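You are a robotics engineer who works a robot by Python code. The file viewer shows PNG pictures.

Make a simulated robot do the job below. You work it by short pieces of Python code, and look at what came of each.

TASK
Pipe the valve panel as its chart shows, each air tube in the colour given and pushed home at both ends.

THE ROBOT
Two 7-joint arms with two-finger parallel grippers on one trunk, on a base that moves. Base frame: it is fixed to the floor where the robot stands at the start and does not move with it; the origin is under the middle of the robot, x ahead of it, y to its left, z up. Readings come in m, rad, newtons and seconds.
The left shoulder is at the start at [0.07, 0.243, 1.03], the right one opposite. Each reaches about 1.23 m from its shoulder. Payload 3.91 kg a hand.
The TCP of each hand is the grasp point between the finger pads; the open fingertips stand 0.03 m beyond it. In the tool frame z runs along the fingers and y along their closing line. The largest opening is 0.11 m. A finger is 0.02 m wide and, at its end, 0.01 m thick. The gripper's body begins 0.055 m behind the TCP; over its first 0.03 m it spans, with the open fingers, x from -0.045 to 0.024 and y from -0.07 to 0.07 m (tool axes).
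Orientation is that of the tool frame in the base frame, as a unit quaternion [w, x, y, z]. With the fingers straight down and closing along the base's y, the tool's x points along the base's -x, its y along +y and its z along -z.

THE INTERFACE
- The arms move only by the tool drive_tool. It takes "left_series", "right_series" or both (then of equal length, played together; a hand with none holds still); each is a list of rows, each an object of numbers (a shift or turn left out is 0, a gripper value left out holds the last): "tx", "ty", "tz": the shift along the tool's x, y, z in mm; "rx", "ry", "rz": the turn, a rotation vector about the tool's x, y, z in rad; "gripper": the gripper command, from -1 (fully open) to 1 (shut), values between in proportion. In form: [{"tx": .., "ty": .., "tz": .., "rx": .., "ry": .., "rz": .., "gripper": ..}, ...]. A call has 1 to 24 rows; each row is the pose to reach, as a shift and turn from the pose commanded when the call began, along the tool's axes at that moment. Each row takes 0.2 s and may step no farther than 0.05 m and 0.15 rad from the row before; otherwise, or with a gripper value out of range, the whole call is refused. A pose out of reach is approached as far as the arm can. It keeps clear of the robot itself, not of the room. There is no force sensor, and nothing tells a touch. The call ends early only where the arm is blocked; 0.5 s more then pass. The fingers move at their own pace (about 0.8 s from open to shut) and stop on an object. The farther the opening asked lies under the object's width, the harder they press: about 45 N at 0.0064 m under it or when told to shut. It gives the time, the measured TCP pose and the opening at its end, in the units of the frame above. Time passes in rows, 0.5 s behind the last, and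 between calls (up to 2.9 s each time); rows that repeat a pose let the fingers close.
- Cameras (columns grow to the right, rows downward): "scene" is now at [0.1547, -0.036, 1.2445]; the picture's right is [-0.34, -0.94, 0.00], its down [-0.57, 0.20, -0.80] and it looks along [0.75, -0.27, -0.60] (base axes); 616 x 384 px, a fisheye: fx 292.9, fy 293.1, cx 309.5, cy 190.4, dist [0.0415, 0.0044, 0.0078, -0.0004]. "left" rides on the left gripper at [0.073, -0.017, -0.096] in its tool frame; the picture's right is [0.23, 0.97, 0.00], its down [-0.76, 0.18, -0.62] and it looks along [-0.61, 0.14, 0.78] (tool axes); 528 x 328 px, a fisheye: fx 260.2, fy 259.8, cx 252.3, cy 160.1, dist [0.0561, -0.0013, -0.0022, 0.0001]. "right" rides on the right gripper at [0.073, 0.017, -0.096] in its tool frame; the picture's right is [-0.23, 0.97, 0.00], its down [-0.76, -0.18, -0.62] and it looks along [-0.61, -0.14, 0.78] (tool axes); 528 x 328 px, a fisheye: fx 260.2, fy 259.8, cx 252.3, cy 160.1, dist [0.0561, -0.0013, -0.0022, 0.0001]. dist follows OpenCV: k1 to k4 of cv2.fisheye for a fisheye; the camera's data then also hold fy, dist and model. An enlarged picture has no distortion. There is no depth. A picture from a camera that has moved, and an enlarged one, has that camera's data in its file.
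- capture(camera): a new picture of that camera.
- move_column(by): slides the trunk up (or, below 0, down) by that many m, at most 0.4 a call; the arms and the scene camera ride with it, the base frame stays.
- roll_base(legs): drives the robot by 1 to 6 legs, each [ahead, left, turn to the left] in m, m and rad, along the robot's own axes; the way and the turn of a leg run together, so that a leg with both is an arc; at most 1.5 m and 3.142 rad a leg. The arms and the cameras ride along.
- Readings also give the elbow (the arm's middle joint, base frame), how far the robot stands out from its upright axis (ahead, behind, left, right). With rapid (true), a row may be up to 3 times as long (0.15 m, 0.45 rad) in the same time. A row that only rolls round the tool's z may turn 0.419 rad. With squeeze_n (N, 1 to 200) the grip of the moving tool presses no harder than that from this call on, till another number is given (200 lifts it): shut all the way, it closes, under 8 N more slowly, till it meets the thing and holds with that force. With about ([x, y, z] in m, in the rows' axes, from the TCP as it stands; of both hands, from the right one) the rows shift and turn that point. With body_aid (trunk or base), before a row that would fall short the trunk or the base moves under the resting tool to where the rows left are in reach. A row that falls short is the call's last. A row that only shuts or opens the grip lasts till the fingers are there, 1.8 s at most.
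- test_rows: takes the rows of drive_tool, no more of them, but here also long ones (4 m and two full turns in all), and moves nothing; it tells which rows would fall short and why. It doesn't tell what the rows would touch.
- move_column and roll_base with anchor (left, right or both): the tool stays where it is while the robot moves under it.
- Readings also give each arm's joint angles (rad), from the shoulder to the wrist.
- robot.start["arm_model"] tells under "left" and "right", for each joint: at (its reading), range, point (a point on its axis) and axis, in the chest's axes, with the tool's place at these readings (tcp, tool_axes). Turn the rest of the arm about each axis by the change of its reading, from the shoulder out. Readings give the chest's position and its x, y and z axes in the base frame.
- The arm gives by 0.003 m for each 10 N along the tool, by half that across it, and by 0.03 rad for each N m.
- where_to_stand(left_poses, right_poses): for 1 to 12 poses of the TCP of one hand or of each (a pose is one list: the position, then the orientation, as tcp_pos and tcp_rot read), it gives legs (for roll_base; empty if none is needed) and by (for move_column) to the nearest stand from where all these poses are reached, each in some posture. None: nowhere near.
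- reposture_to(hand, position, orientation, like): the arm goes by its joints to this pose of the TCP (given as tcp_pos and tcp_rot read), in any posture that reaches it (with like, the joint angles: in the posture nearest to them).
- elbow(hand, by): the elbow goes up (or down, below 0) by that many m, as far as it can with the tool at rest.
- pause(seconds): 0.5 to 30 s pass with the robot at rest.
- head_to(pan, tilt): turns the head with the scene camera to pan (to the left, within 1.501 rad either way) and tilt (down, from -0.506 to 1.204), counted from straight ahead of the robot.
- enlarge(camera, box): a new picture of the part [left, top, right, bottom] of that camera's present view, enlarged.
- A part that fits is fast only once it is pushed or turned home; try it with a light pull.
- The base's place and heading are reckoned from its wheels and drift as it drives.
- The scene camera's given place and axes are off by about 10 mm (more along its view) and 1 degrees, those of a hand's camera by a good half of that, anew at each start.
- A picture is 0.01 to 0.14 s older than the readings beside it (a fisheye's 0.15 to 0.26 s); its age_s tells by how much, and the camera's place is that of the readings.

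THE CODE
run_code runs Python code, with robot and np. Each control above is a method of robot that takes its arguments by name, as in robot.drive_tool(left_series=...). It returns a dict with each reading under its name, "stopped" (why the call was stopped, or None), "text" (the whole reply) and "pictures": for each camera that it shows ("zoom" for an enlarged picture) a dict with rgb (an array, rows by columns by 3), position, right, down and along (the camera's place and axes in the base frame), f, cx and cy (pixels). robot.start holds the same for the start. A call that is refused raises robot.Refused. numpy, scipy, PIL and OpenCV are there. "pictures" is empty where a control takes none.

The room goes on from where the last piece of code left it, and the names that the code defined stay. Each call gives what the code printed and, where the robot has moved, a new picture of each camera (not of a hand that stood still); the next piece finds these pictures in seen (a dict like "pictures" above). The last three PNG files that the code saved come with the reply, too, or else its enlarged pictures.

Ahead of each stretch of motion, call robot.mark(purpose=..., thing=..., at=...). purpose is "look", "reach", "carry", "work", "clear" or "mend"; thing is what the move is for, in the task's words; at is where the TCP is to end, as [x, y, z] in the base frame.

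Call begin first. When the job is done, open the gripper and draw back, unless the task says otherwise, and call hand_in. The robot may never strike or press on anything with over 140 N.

Request:
begin()

```text
The code runs in /workdir/runs/start0.
time_s: 0.0
left_tcp_pos: [0.8592, -0.0416, 1.133]
left_tcp_rot: [-0.001, -0.001, 1.0, 0.0]
left_gripper_width: 0.1098
left_joint angles: [1.77, 0.26, -1.286, 1.274, -1.482, 1.941, -2.084]
left_elbow: [0.5881, 0.3475, 1.1458]
right_tcp_pos: [0.0798, -0.65, 1.2362]
right_tcp_rot: [0.0, 0.0, 1.0, 0.001]
right_gripper_width: 0.1099
right_joint angles: [2.281, 0.122, 0.883, 2.135, 0.696, 1.587, 0.621]
right_elbow: [0.4624, -0.338, 1.3931]
trunk travel left (down, up): [-0.475, 0.465]
robot x, y, heading: [0.0019, 0.0001, 0.001]
stands out: [0.922, 0.27, 0.439, 0.72]
chest position: [0.0084, -0.0018, 1.0282]
chest axes: [[1.0, 0.0, -0.0089], [0.0, 1.0, 0.0021], [0.0089, -0.0021, 1.0]]
head pan, tilt: [-0.342, 0.635]
at 0 s; pictures: scene, right, left
```

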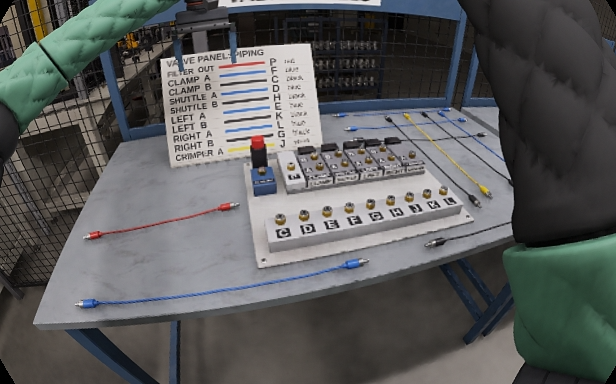

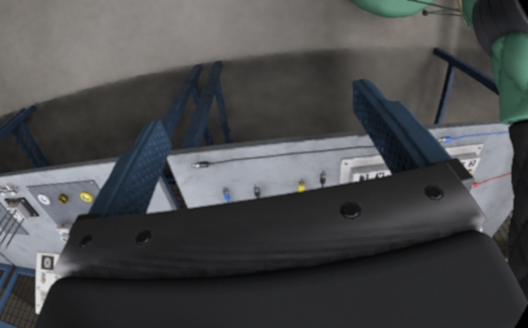

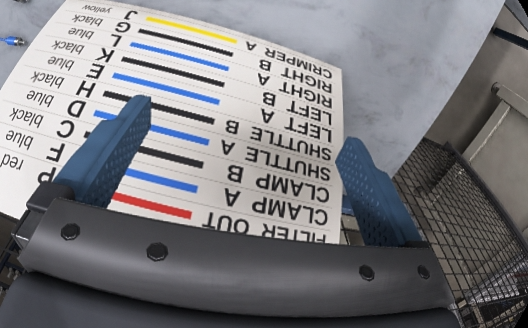

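```python
from PIL import Image
print(robot.start.keys())
print(robot.start['arm_model'])
for k,v in robot.start['pictures'].items(): print(k,{a:b for a,b in v.items() if a!='rgb'})
r=robot.enlarge(camera='scene',box=[155,40,330,170])
print(r['text']); print({a:b for a,b in r['pictures']['zoom'].items() if a!='rgb'}, r['pictures']['zoom']['rgb'].shape)
r=robot.enlarge(camera='scene',box=[240,125,440,210])
r=robot.enlarge(camera='scene',box=[245,170,485,275])
```

```text
dict_keys(['stopped', 'text', 'time_s', 'left_tcp_pos', 'left_tcp_rot', 'left_gripper_width', 'left_joint angles', 'left_elbow', 'right_tcp_pos', 'right_tcp_rot', 'right_gripper_width', 'right_joint angles', 'right_elbow', 'trunk travel left (down, up)', 'robot x, y, heading', 'stands out', 'chest position', 'chest axes', 'head pan, tilt', 'pictures', 'arm_model'])
{'left': {'at': [1.77046, 0.26093, -1.28683, 1.27496, -1.48196, 1.94063, -2.08322], 'range': [[-1.15192, 2.96706], [-0.40143, 2.56563], [-2.56563, 2.56563], [0.03491, 2.51327], [-2.86234, 2.86234], [-2.00713, 2.00713], [-3.00197, 3.00197]], 'point': [[0.0608, 0.158, 0.001], [0.0608, 0.2447, 0.0008], [0.2142, 0.2866, 0.0332], [0.5788, 0.35, 0.1209], [0.6825, 0.2396, 0.1837], [0.8359, -0.0358, 0.3098], [0.8368, -0.0359, 0.2548]], 'axis': [[0.0, -1.0, 0.0021], [-0.2071, 0.0021, 0.9783], [-0.9452, -0.2583, -0.1996], [0.2696, -0.2727, -0.9236], [-0.4518, 0.8112, -0.3714], [0.871, 0.4911, 0.0132], [-0.0168, 0.0029, 0.9999]], 'slides': [False, False, False, False, False, False, False], 'tcp': [0.8391, -0.0363, 0.1198], 'tool_axes': [[-0.9999, -0.0009, -0.0168], [-0.0009, 1.0, -0.0029], [0.0168, -0.0029, -0.9999]]}, 'right': {'at': [2.28027, 0.12287, 0.88279, 2.13524, 0.69569, 1.58563, 0.62151], 'range': [[-1.15192, 2.96706], [-0.40143, 2.56563], [-2.56563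, 2.56563], [0.03491, 2.51327], [-2.86234, 2.86234], [-2.00713, 2.00713], [-3.00197, 3.00197]], 'point': [[0.0608, -0.1537, 0.0016], [0.0608, -0.2403, 0.0018], [0.182, -0.26, 0.1078], [0.4467, -0.3343, 0.3707], [0.3305, -0.4463, 0.4], [0.0545, -0.644, 0.401], [0.0555, -0.6441, 0.346]], 'axis': [[0.0, -1.0, 0.0021], [0.6582, -0.0016, -0.7528], [0.7472, -0.1212, 0.6535], [0.4499, -0.6316, -0.6315], [-0.813, -0.5822, 0.0031], [0.5822, -0.813, 0.0122], [0.0167, -0.0031, -0.9999]], 'slides': [False, False, False, False, False, False, False], 'tcp': [0.0577, -0.6446, 0.211], 'tool_axes': [[-0.9999, -0.0001, -0.0167], [0.0, 1.0, -0.0031], [0.0167, -0.0031, -0.9999]]}}
scene {'position': array([ 0.1547, -0.036 ,  1.2445]), 'right': array([-0.3352, -0.9422,  0.001 ]), 'down': array([-0.5666,  0.2007, -0.7992]), 'along': array([ 0.7528, -0.2684, -0.6011]), 'f': 292.9, 'cx': 309.5, 'cy': 190.4, 'fy': 293.1, 'dist': array([ 0.0415,  0.0044,  0.0078, -0.0004]), 'model': 'fisheye', 'age_s': 0.208}
right {'position': array([ 0.0079, -0.6326,  1.3316]), 'right': array([0.2277, 0.9738, 0.0028]), 'down': array([ 0.762, -0.18 ,  0.622]), 'along': array([ 0.6062, -0.1395, -0.783 ]), 'f': 260.2, 'cx': 252.3, 'cy': 160.1, 'fy': 259.8, 'dist': array([ 0.0561, -0.0013, -0.0022,  0.0001]), 'model': 'fisheye', 'age_s': 0.188}
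left {'position': array([ 0.7863, -0.0581,  1.2288]), 'right': array([-0.2287,  0.9735,  0.    ]), 'down': array([0.7622, 0.1791, 0.6221]), 'along': array([ 0.6056,  0.1423, -0.7829]), 'f': 260.2, 'cx': 252.3, 'cy': 160.1, 'fy': 259.8, 'dist': array([ 0.0561, -0.0013, -0.0022,  0.0001]), 'model': 'fisheye', 'age_s': 0.25}
2.99 times; it has an f, cx and cy of its own
{'position': array([ 0.1547, -0.036 ,  1.2445]), 'right': array([-0.3352, -0.9422,  0.001 ]), 'down': array([-0.5666,  0.2007, -0.7992]), 'along': array([ 0.7528, -0.2684, -0.6011]), 'f': 875.9, 'cx': 549.3, 'cy': 605.6, 'age_s': 0.208} (616, 616, 3)
at 0 s; pictures: 002_zoom.png, 003_zoom.png, 004_zoom.png
```

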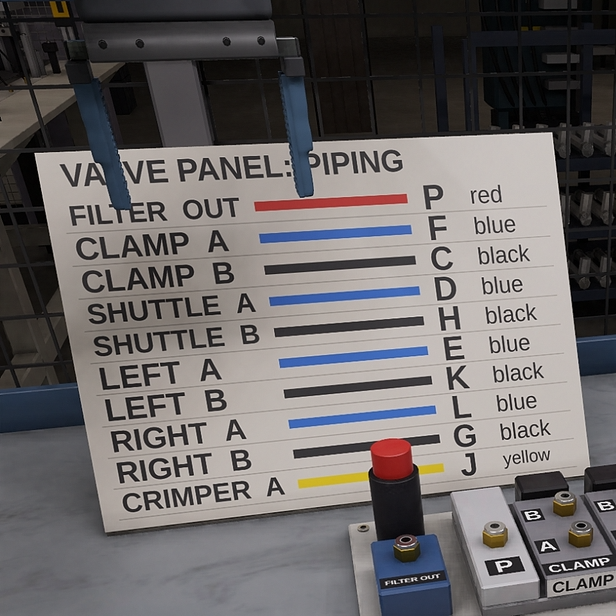

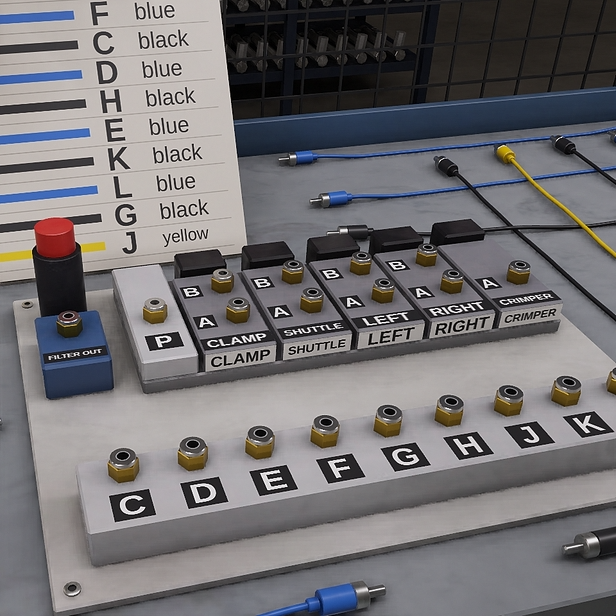

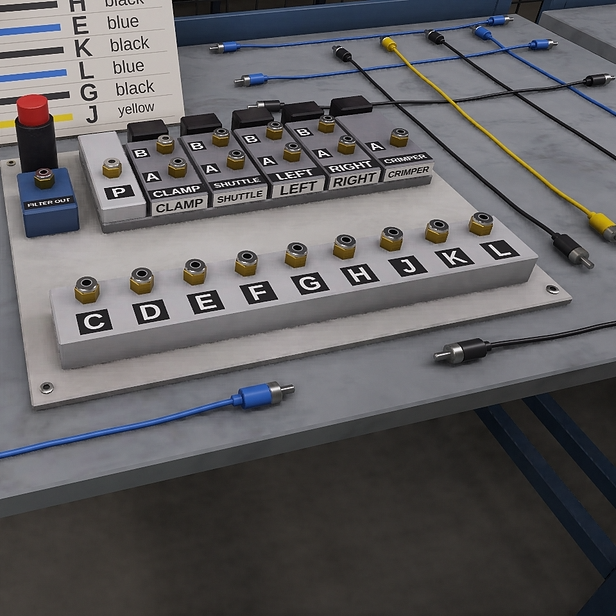

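```python
r=robot.enlarge(camera='scene',box=[320,90,530,260])
r=robot.enlarge(camera='scene',box=[40,170,270,330])
r=robot.enlarge(camera='scene',box=[300,215,400,290])
```

```text
at 0 s; pictures: 005_zoom.png, 006_zoom.png, 007_zoom.png
```

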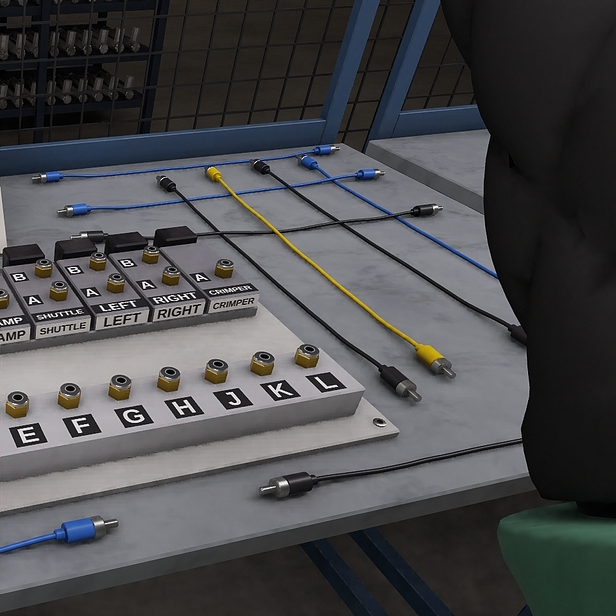

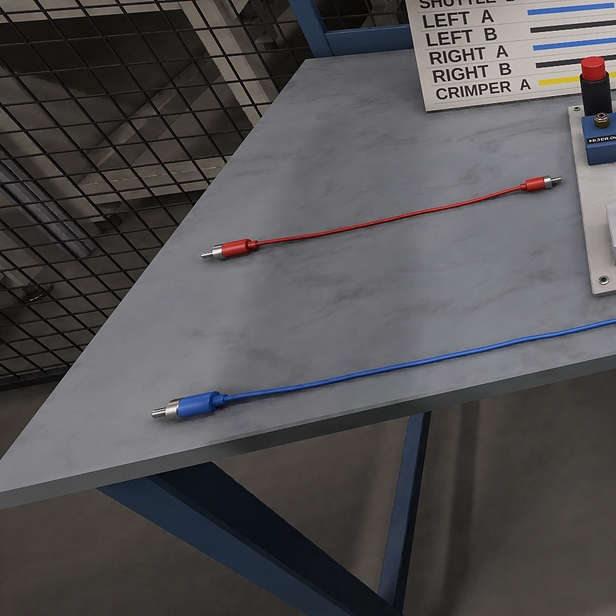

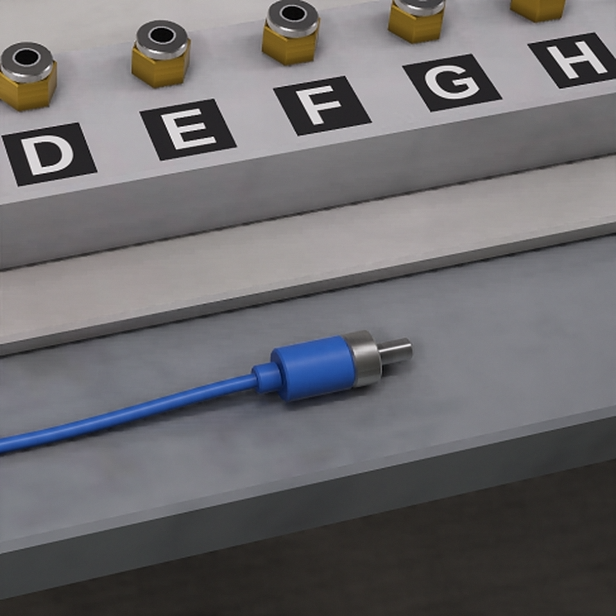

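```python
import cv2, json
from scipy.spatial.transform import Rotation as Rot
from scipy.optimize import least_squares
np.set_printoptions(precision=4,suppress=True,linewidth=150)
def ray(p,u,v):
    fy=p.get('fy',p['f'])
    x=(u-p['cx'])/p['f']; y=(v-p['cy'])/fy
    if p.get('model')=='fisheye':
        td=np.hypot(x,y); k=p['dist']; t=td
        for _ in range(20):
            t2=t*t
            t-= (t*(1+k[0]*t2+k[1]*t2**2+k[2]*t2**3+k[3]*t2**4)-td)/(1+3*k[0]*t2+5*k[1]*t2**2+7*k[2]*t2**3+9*k[3]*t2**4)
        s=np.sin(t)/max(td,1e-9); d=np.array([x*s,y*s,np.cos(t)])
    else: d=np.array([x,y,1.]); d/=np.linalg.norm(d)
    return np.array(p['position']), d[0]*np.array(p['right'])+d[1]*np.array(p['down'])+d[2]*np.array(p['along'])
def proj(p,X):
    X=np.array(X,float)-p['position']; c=np.array([X@p['right'],X@p['down'],X@p['along']])
    fy=p.get('fy',p['f'])
    if p.get('model')=='fisheye':
        r=np.hypot(c[0],c[1]); t=np.arctan2(r,c[2]); k=p['dist']; t2=t*t
        td=t*(1+k[0]*t2+k[1]*t2**2+k[2]*t2**3+k[3]*t2**4)
        return np.array([p['cx']+p['f']*td*c[0]/max(r,1e-9),p['cy']+fy*td*c[1]/max(r,1e-9)])
    return np.array([p['cx']+p['f']*c[0]/c[2],p['cy']+fy*c[1]/c[2]])
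def onz(p,u,v,z):
    o,d=ray(p,u,v); return o+d*(z-o[2])/d[2]
def tri(obs):
    A=np.zeros((3,3));b=np.zeros(3);R=[]
    for p,u,v in obs:
        o,d=ray(p,u,v); d=d/np.linalg.norm(d); M=np.eye(3)-np.outer(d,d);A+=M;b+=M@o;R.append((o,M))
    X=np.linalg.solve(A,b); return X,[float(np.linalg.norm(M@(X-o))) for o,M in R]
def zoom(cam,box):
    return robot.enlarge(camera=cam,box=[int(round(b)) for b in box])['pictures']['zoom']
Z={}
Z['r0']=zoom('right',[180,130,400,220])
Z['r1']=zoom('right',[400,100,528,220])
Z['l0']=zoom('left',[0,0,120,120])
for k in Z: print(k,{a:b for a,b in Z[k].items() if a!='rgb'},Z[k]['rgb'].shape)
```

```text
r0 {'position': array([ 0.0079, -0.6326,  1.3316]), 'right': array([0.2277, 0.9738, 0.0028]), 'down': array([ 0.762, -0.18 ,  0.622]), 'along': array([ 0.6062, -0.1395, -0.783 ]), 'f': 571.9, 'cx': 164.7, 'cy': 226.6, 'age_s': 0.188} (528, 528, 3)
r1 {'position': array([ 0.0079, -0.6326,  1.3316]), 'right': array([0.2277, 0.9738, 0.0028]), 'down': array([ 0.762, -0.18 ,  0.622]), 'along': array([ 0.6062, -0.1395, -0.783 ]), 'f': 531.2, 'cx': -331.9, 'cy': 264.1, 'age_s': 0.188} (528, 528, 3)
l0 {'position': array([ 0.7863, -0.0581,  1.2288]), 'right': array([-0.2287,  0.9735,  0.    ]), 'down': array([0.7622, 0.1791, 0.6221]), 'along': array([ 0.6056,  0.1423, -0.7829]), 'f': 507.9, 'cx': 808.3, 'cy': 563.2, 'age_s': 0.25} (528, 528, 3)
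at 0 s; pictures: 008_zoom.png, 009_zoom.png, 010_zoom.png
```

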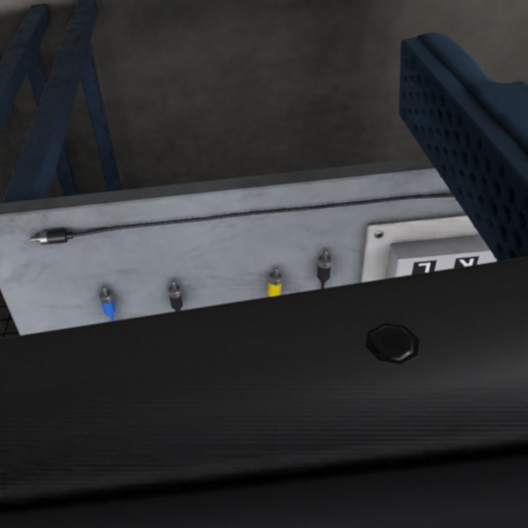

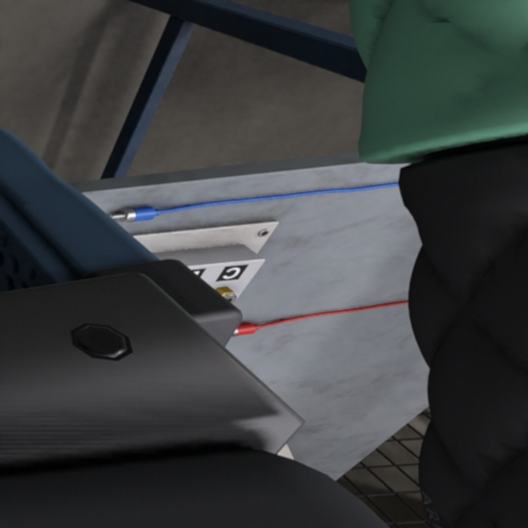

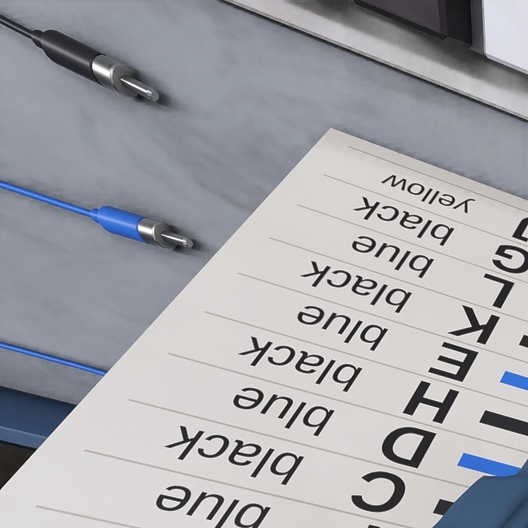

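```python
Z['s2']=zoom('scene',[240,125,440,210])
Z['s3']=zoom('scene',[245,170,485,275])
Z['s4']=zoom('scene',[320,90,530,260])
print('screw FR',tri([(Z['s3'],552,290),(Z['r0'],379,234)]))
print('screw FL',tri([(Z['s3'],46,388),(Z['r1'],263,233)]))
print('yellow',tri([(Z['s4'],429,354),(Z['r0'],275,290)]))
print('black',tri([(Z['s4'],393,376),(Z['r0'],324,272)]))
print('blue front',tri([(Z['s3'],255,396),(Z['r1'],145,214)]))
print('blue back tip',tri([(Z['s2'],309,203),(Z['l0'],192,244)]))
print('black back tip',tri([(Z['s2'],326,233),(Z['l0'],156,97)]))
```

```text
screw FR (array([ 0.4379, -0.4958,  0.857 ]), [0.00013149246462804007, 0.0001314924646278395])
screw FL (array([ 0.4845, -0.0696,  0.8527]), [0.0017856311606679442, 0.0017856311606680062])
yellow (array([ 0.4957, -0.6138,  0.8581]), [0.0002562828568061551, 0.00025628285680591483])
black (array([ 0.4819, -0.5565,  0.8568]), [0.000645950302547949, 0.0006459503025479409])
blue front (array([ 0.4231, -0.2086,  0.8575]), [0.0016162361411452928, 0.0016162361411453147])
blue back tip (array([ 0.9162, -0.4258,  0.8488]), [0.0036499485504076523, 0.0036499485504075])
black back tip (array([ 0.8417, -0.4091,  0.8511]), [0.0028880994940490064, 0.0028880994940489635])
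at 0 s; pictures: 011_zoom.png, 012_zoom.png, 013_zoom.png
```

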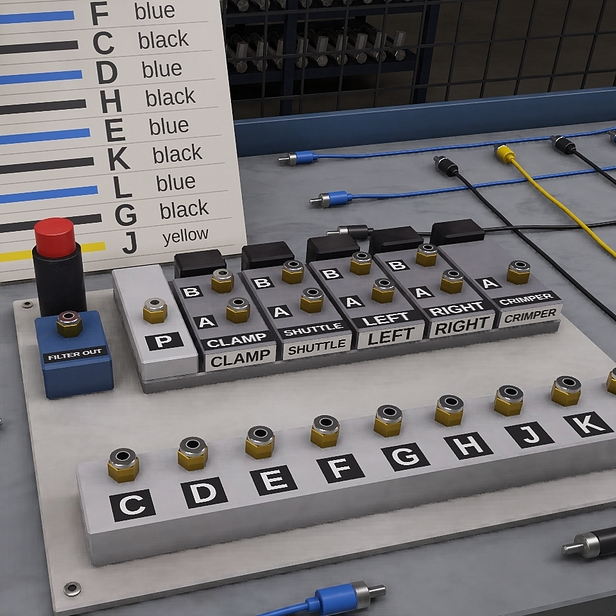

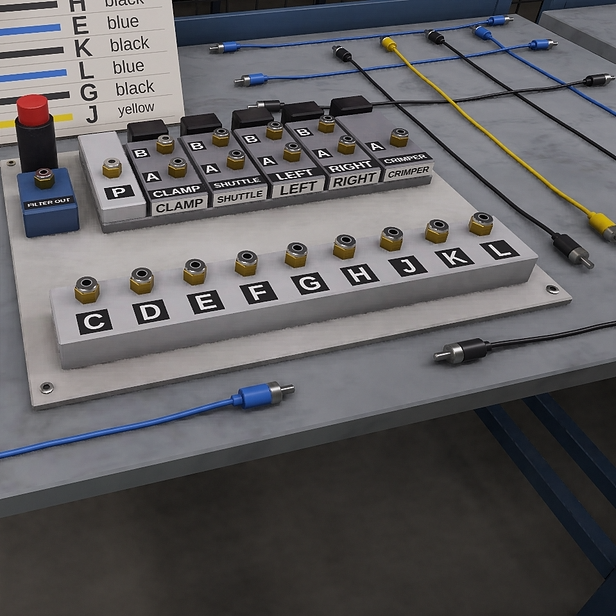

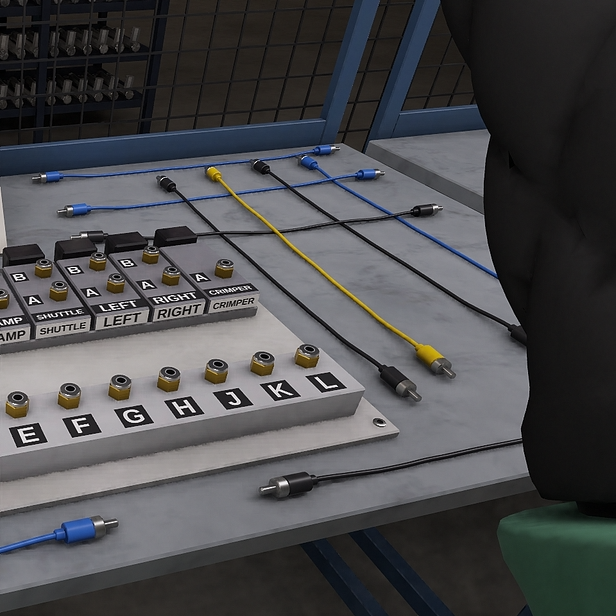

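```python
zt=0.848
Z['s6']=zoom('scene',[40,170,270,330])
Z['s7']=zoom('scene',[300,215,400,290])
zc=zt+0.008
def P(k,u,v,z=zc): return onz(Z[k],u,v,z)
print('plug: tip',P('s7',412,349),'collar front',P('s7',376,355),'collar back',P('s7',349,362),'body back',P('s7',280,374),'boot',P('s7',255,378))
print('plug top/bottom',P('s7',312,339),P('s7',319,393), 'dist',np.linalg.norm(P('s7',315,366)-Z['s7']['position']),Z['s7']['f'])
for n,k,a,b in [('red','s6',(201,256),(563,180)),('blueF','s6',(150,414),None)]:
    print(n,P(k,*a),P(k,*b) if b else '')
print('blueF tip',P('s3',296,388))
for n,a,b in [('blue back2',(32,179),(340,148)),('blue back1',(57,212),(385,173)),('black across',(70,237),(443,208)),('black1',(159,178),(419,400)),('yellow',(209,169),(454,378)),('black2',(254,162),(525,340)),('blueR',(300,158),(495,275)),('blackF',(260,490),(520,440))]:
    A=P('s4',*a);B=P('s4',*b);print(n,A,B,np.linalg.norm(A-B))
print('r0',[onz(Z['r0'],u,v,zc) for u,v in [(30,238),(105,286),(173,280),(277,268),(325,248)]])
S=robot.start['pictures']['scene']
print('table corners',[onz(S,u,v,zt) for u,v in [(33,324),(121,143),(452,108),(513,238)]])
print('r0 corner',onz(Z['r0'],0,215,zt),onz(Z['r0'],430,170,zt))
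print('chart bottom',onz(S,171,166,zt),onz(S,318,150,zt))
```

```text
plug: tip [ 0.4186 -0.2383  0.856 ] collar front [ 0.4201 -0.2276  0.856 ] collar back [ 0.4205 -0.2192  0.856 ] body back [ 0.4232 -0.1988  0.856 ] boot [ 0.4243 -0.1916  0.856 ]
plug top/bottom [ 0.4314 -0.2129  0.856 ] [ 0.4137 -0.2063  0.856 ] dist 0.5026857122759365 1698.0
red [0.6432 0.3026 0.856 ] [ 0.6415 -0.056   0.856 ]
blueF [0.469  0.2798 0.856 ] 
blueF tip [ 0.4188 -0.2399  0.856 ]
blue back2 [ 1.0129 -0.4286  0.856 ] [ 0.9645 -0.9428  0.856 ] 0.5165512925279766
blue back1 [ 0.9004 -0.4158  0.856 ] [ 0.86   -0.9293  0.856 ] 0.5151405892531682
black across [ 0.8302 -0.4006  0.856 ] [ 0.7398 -0.9072  0.856 ] 0.5146034002802127
black1 [ 0.9548 -0.6042  0.856 ] [ 0.4497 -0.5529  0.856 ] 0.5077412476697286
yellow [ 0.9597 -0.6931  0.856 ] [ 0.4625 -0.6083  0.856 ] 0.5043528104826089
black2 [ 0.9606 -0.7746  0.856 ] [ 0.484  -0.7253  0.856 ] 0.47915639105906127
blueR [ 0.9506 -0.8524  0.856 ] [ 0.5865 -0.812   0.856 ] 0.3663859954915718
blackF [ 0.4102 -0.3545  0.856 ] [ 0.3838 -0.5894  0.856 ] 0.2363921740513103
r0 [array([ 0.358 , -0.8623,  0.856 ]), array([ 0.4457, -0.8046,  0.856 ]), array([ 0.4545, -0.7259,  0.856 ]), array([ 0.4633, -0.6076,  0.856 ]), array([ 0.4456, -0.5532,  0.856 ])]
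table corners [array([0.4466, 0.3733, 0.848 ]), array([1.1217, 0.3057, 0.848 ]), array([ 0.9957, -0.9749,  0.848 ]), array([ 0.35  , -0.5625,  0.848 ])]
r0 corner [ 0.3268 -0.8854  0.848 ] [ 0.3729 -0.4433  0.848 ]
chart bottom [0.8825 0.1072 0.848 ] [ 0.8191 -0.2978  0.848 ]
at 0 s; pictures: 014_zoom.png, 015_zoom.png
```

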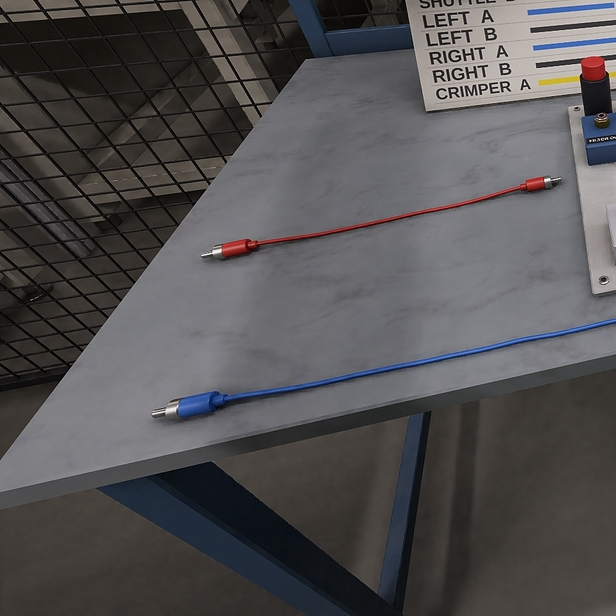

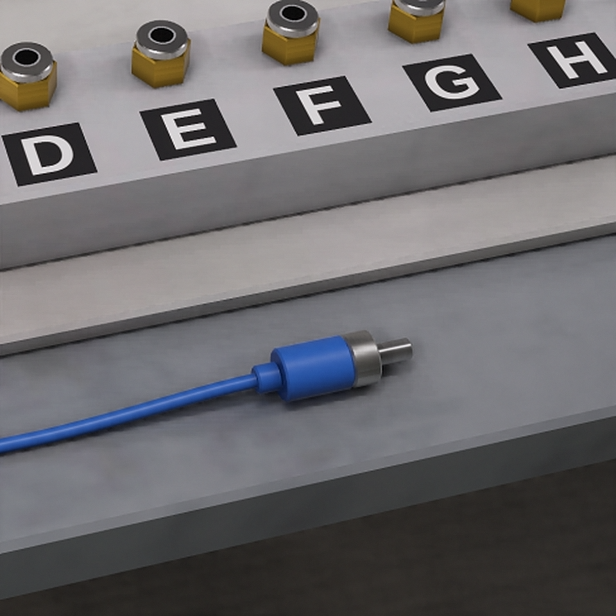

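```python
Z['a']=zoom('scene',[385,105,485,160])
Z['b']=zoom('scene',[240,130,342,205])
Z['c']=zoom('scene',[250,190,352,275])
```

```text
at 0 s; pictures: 016_zoom.png, 017_zoom.png, 018_zoom.png
```

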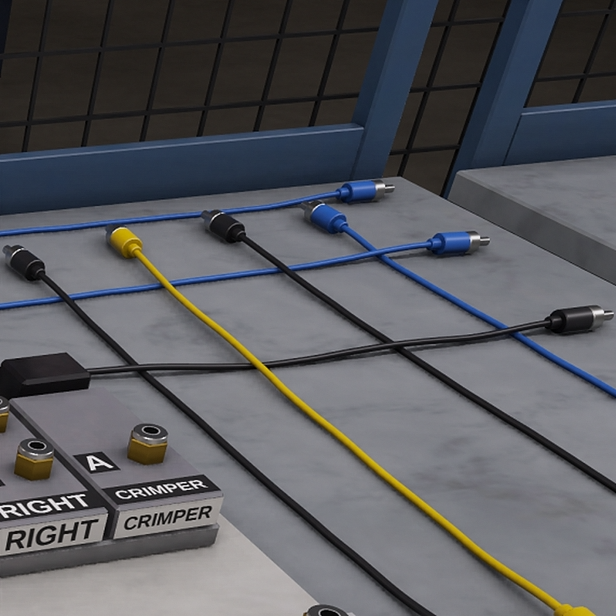

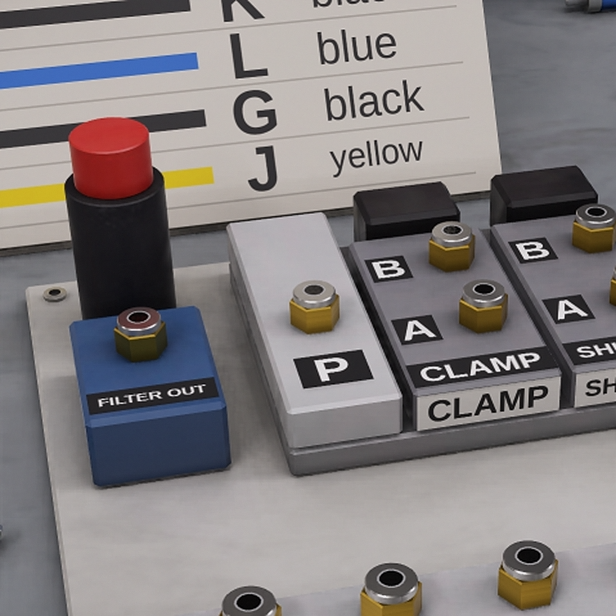

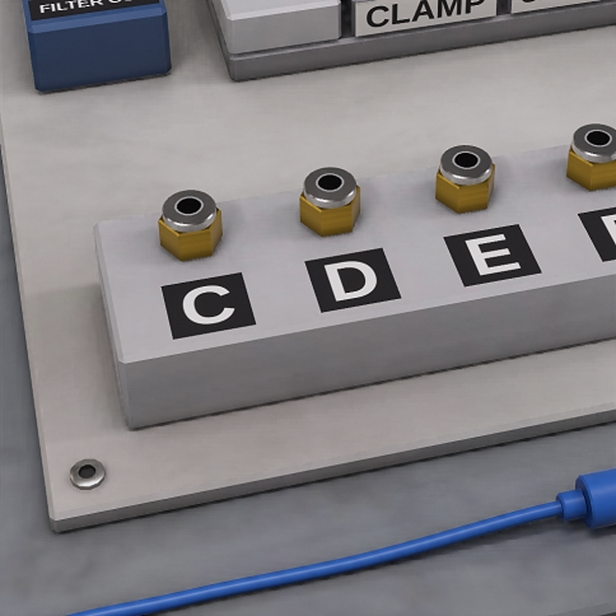

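```python
def crops(items,name,s=5,h=40):
    ims=[]
    for p,u,v in items:
        im=Image.fromarray(p['rgb']).crop((u-h,v-h,u+h,v+h)).resize((2*h*s,2*h*s),Image.BICUBIC); ims.append(np.array(im))
    n=len(ims); cols=min(n,3); rows=(n+cols-1)//cols; W=2*h*s
    out=np.zeros((rows*W,cols*W,3),np.uint8)
    for i,im in enumerate(ims): out[(i//cols)*W:(i//cols+1)*W,(i%cols)*W:(i%cols+1)*W]=im
    out=(255*(out/255.)**0.7).astype(np.uint8)
    Image.fromarray(out).save(name)
crops([(Z['a'],u,v) for u,v in [(68,300),(285,268),(378,252),(135,368),(395,346),(505,331)]],'cross.png')
def height(p,base,top,zb):
    B=onz(p,*base,zb); o,d=ray(p,*top); t=((B-o)[:2]@d[:2])/(d[:2]@d[:2]); return B,(o+t*d)[2]
print('plate',height(Z['c'],(53,533),(51,521),zt))
zp=zt+0.005
print('manifold',height(Z['c'],(131,430),(120,362),zp))
print('filter',height(Z['b'],(93,487),(87,427),zp))
print('valve',height(Z['b'],(294,475),(286,413),zp))
print('hex',height(Z['c'],(188,262),(186,236),zp+0.03))
for z in [0.89,0.895,0.9,0.905]:
    print(z,onz(Z['c'],189,205,z),onz(Z['c'],330,182,z),onz(Z['c'],466,159,z),onz(Z['b'],139,317,z),onz(Z['b'],314,290,z),onz(Z['b'],484,289,z),onz(Z['b'],452,230,z))
print(tri([(Z['c'],191,237),(Z['r1'],224,291)]))
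```

```text
plate (array([ 0.4687, -0.0565,  0.848 ]), np.float64(0.8533111278551172))
manifold (array([ 0.4935, -0.0853,  0.853 ]), np.float64(0.8821945764533896))
filter (array([ 0.6624, -0.0893,  0.853 ]), np.float64(0.8800900518627328))
valve (array([ 0.6448, -0.1607,  0.853 ]), np.float64(0.8813568114227035))
hex (array([ 0.5258, -0.1131,  0.883 ]), np.float64(0.8937069792043433))
0.89 [ 0.5429 -0.1184  0.89  ] [ 0.5385 -0.1629  0.89  ] [ 0.5345 -0.2073  0.89  ] [ 0.7121 -0.1208  0.89  ] [ 0.7086 -0.189   0.89  ] [ 0.6872 -0.2516  0.89  ] [ 0.7344 -0.2559  0.89  ]
0.895 [ 0.5374 -0.1172  0.895 ] [ 0.5331 -0.1611  0.895 ] [ 0.5292 -0.2049  0.895 ] [ 0.7043 -0.1196  0.895 ] [ 0.7008 -0.1869  0.895 ] [ 0.6797 -0.2486  0.895 ] [ 0.7262 -0.2528  0.895 ]
0.9 [ 0.5319 -0.1161  0.9   ] [ 0.5277 -0.1593  0.9   ] [ 0.5238 -0.2025  0.9   ] [ 0.6964 -0.1184  0.9   ] [ 0.693  -0.1847  0.9   ] [ 0.6722 -0.2455  0.9   ] [ 0.718  -0.2497  0.9   ]
0.905 [ 0.5265 -0.1149  0.905 ] [ 0.5223 -0.1575  0.905 ] [ 0.5185 -0.2001  0.905 ] [ 0.6885 -0.1172  0.905 ] [ 0.6851 -0.1825  0.905 ] [ 0.6647 -0.2425  0.905 ] [ 0.7099 -0.2466  0.905 ]
(array([ 0.532 , -0.1159,  0.8872]), [0.00014542748124345012, 0.0001454274812432724])
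at 0 s; pictures: cross.png
```

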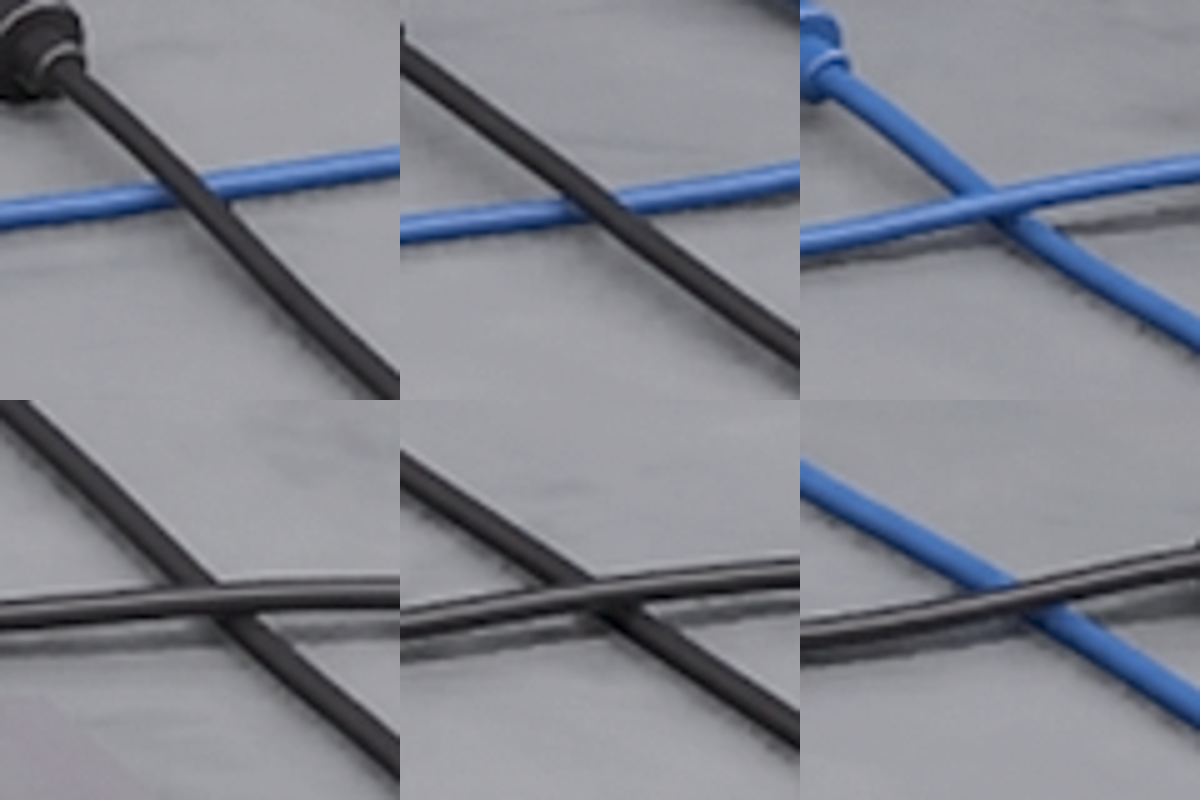

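```python
print('back edge',onz(Z['a'],400,177,zt),onz(Z['a'],0,213,zt),onz(Z['a'],200,195,zt),onz(Z['s4'],0,176,zt))
print('back2 R plug',onz(Z['a'],360,191,zc),onz(Z['a'],395,188,zc))
print('right edge',onz(Z['a'],616,297,zt),'next table',onz(Z['a'],456,172,zt))
for z in [0.92,0.93,0.94,0.95]: print('tower top',z,onz(Z['b'],109,141,z))
Z['ch']=zoom('scene',[155,40,330,170])
Z['l1']=zoom('left',[0,100,200,300])
Z['w']=zoom('scene',[310,0,500,140])
AM=robot.start['arm_model']
def fk(h,q,full=False):
    m=AM[h]; R=np.eye(3); t=np.zeros(3); pts=[];axs=[]
    for i in range(7):
        a=np.array(m['axis'][i]); a/=np.linalg.norm(a); p=np.array(m['point'][i])
        pts.append(R@p+t); axs.append(R@a)
        Ri=Rot.from_rotvec(a*(q[i]-m['at'][i])).as_matrix()
        t=R@(p-Ri@p)+t; R=R@Ri
    T=R@np.array(m['tcp'])+t; RT=R@np.array(m['tool_axes']).T
    return (T,RT,np.array(pts),np.array(axs)) if full else (T,RT)
for h in ['left','right']:
    T,RT,pts,axs=fk(h,np.zeros(7),True); print(h,T,RT,pts,axs,sep='\n')
```

```text
back edge [ 0.9967 -0.9811  0.848 ] [ 1.0347 -0.6476  0.848 ] [ 1.0163 -0.8097  0.848 ] [ 1.0569 -0.3961  0.848 ]
back2 R plug [ 0.966  -0.9119  0.856 ] [ 0.9623 -0.9412  0.856 ]
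right edge [ 0.7718 -0.9493  0.848 ] next table [ 0.991  -1.0308  0.848 ]
tower top 0.92 [ 0.8004 -0.1302  0.92  ]
tower top 0.93 [ 0.7805 -0.1273  0.93  ]
tower top 0.94 [ 0.7606 -0.1244  0.94  ]
tower top 0.95 [ 0.7407 -0.1215  0.95  ]
left
[ 0.0719  0.2419 -1.2292]
[[-1.     -0.0001  0.0088]
 [-0.0001  1.     -0.0021]
 [-0.0088 -0.0021 -1.    ]]
[[ 0.0608  0.158   0.001 ]
 [ 0.0608  0.2447  0.0008]
 [ 0.0623  0.2443 -0.1615]
 [ 0.1027  0.2435 -0.5396]
 [ 0.0671  0.2431 -0.6997]
 [ 0.0701  0.2423 -1.0392]
 [ 0.0707  0.2422 -1.0942]]
[[ 0.     -1.      0.0021]
 [ 1.      0.0001  0.0089]
 [-0.009   0.0022  1.    ]
 [ 0.0001 -1.      0.0022]
 [-0.0089  0.0022  1.    ]
 [ 0.0001 -1.      0.0021]
 [-0.0088  0.0021  1.    ]]
right
[ 0.0719 -0.243  -1.2283]
[[-1.     -0.0001  0.0089]
 [-0.0002  1.     -0.0021]
 [-0.0089 -0.0021 -1.    ]]
[[ 0.0608 -0.1537  0.0016]
 [ 0.0608 -0.2403  0.0018]
 [ 0.0623 -0.2407 -0.1604]
 [ 0.1028 -0.2415 -0.5387]
 [ 0.0671 -0.2418 -0.6988]
 [ 0.0701 -0.2425 -1.0383]
 [ 0.0707 -0.2426 -1.0933]]
[[ 0.     -1.      0.0021]
 [-1.     -0.     -0.009 ]
 [ 0.0089 -0.0021 -1.    ]
 [ 0.     -1.      0.0021]
 [ 0.0089 -0.0021 -1.    ]
 [ 0.0001 -1.      0.002 ]
 [ 0.0089 -0.0021 -1.    ]]
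at 0 s; pictures: 019_zoom.png, 020_zoom.png, 021_zoom.png
```

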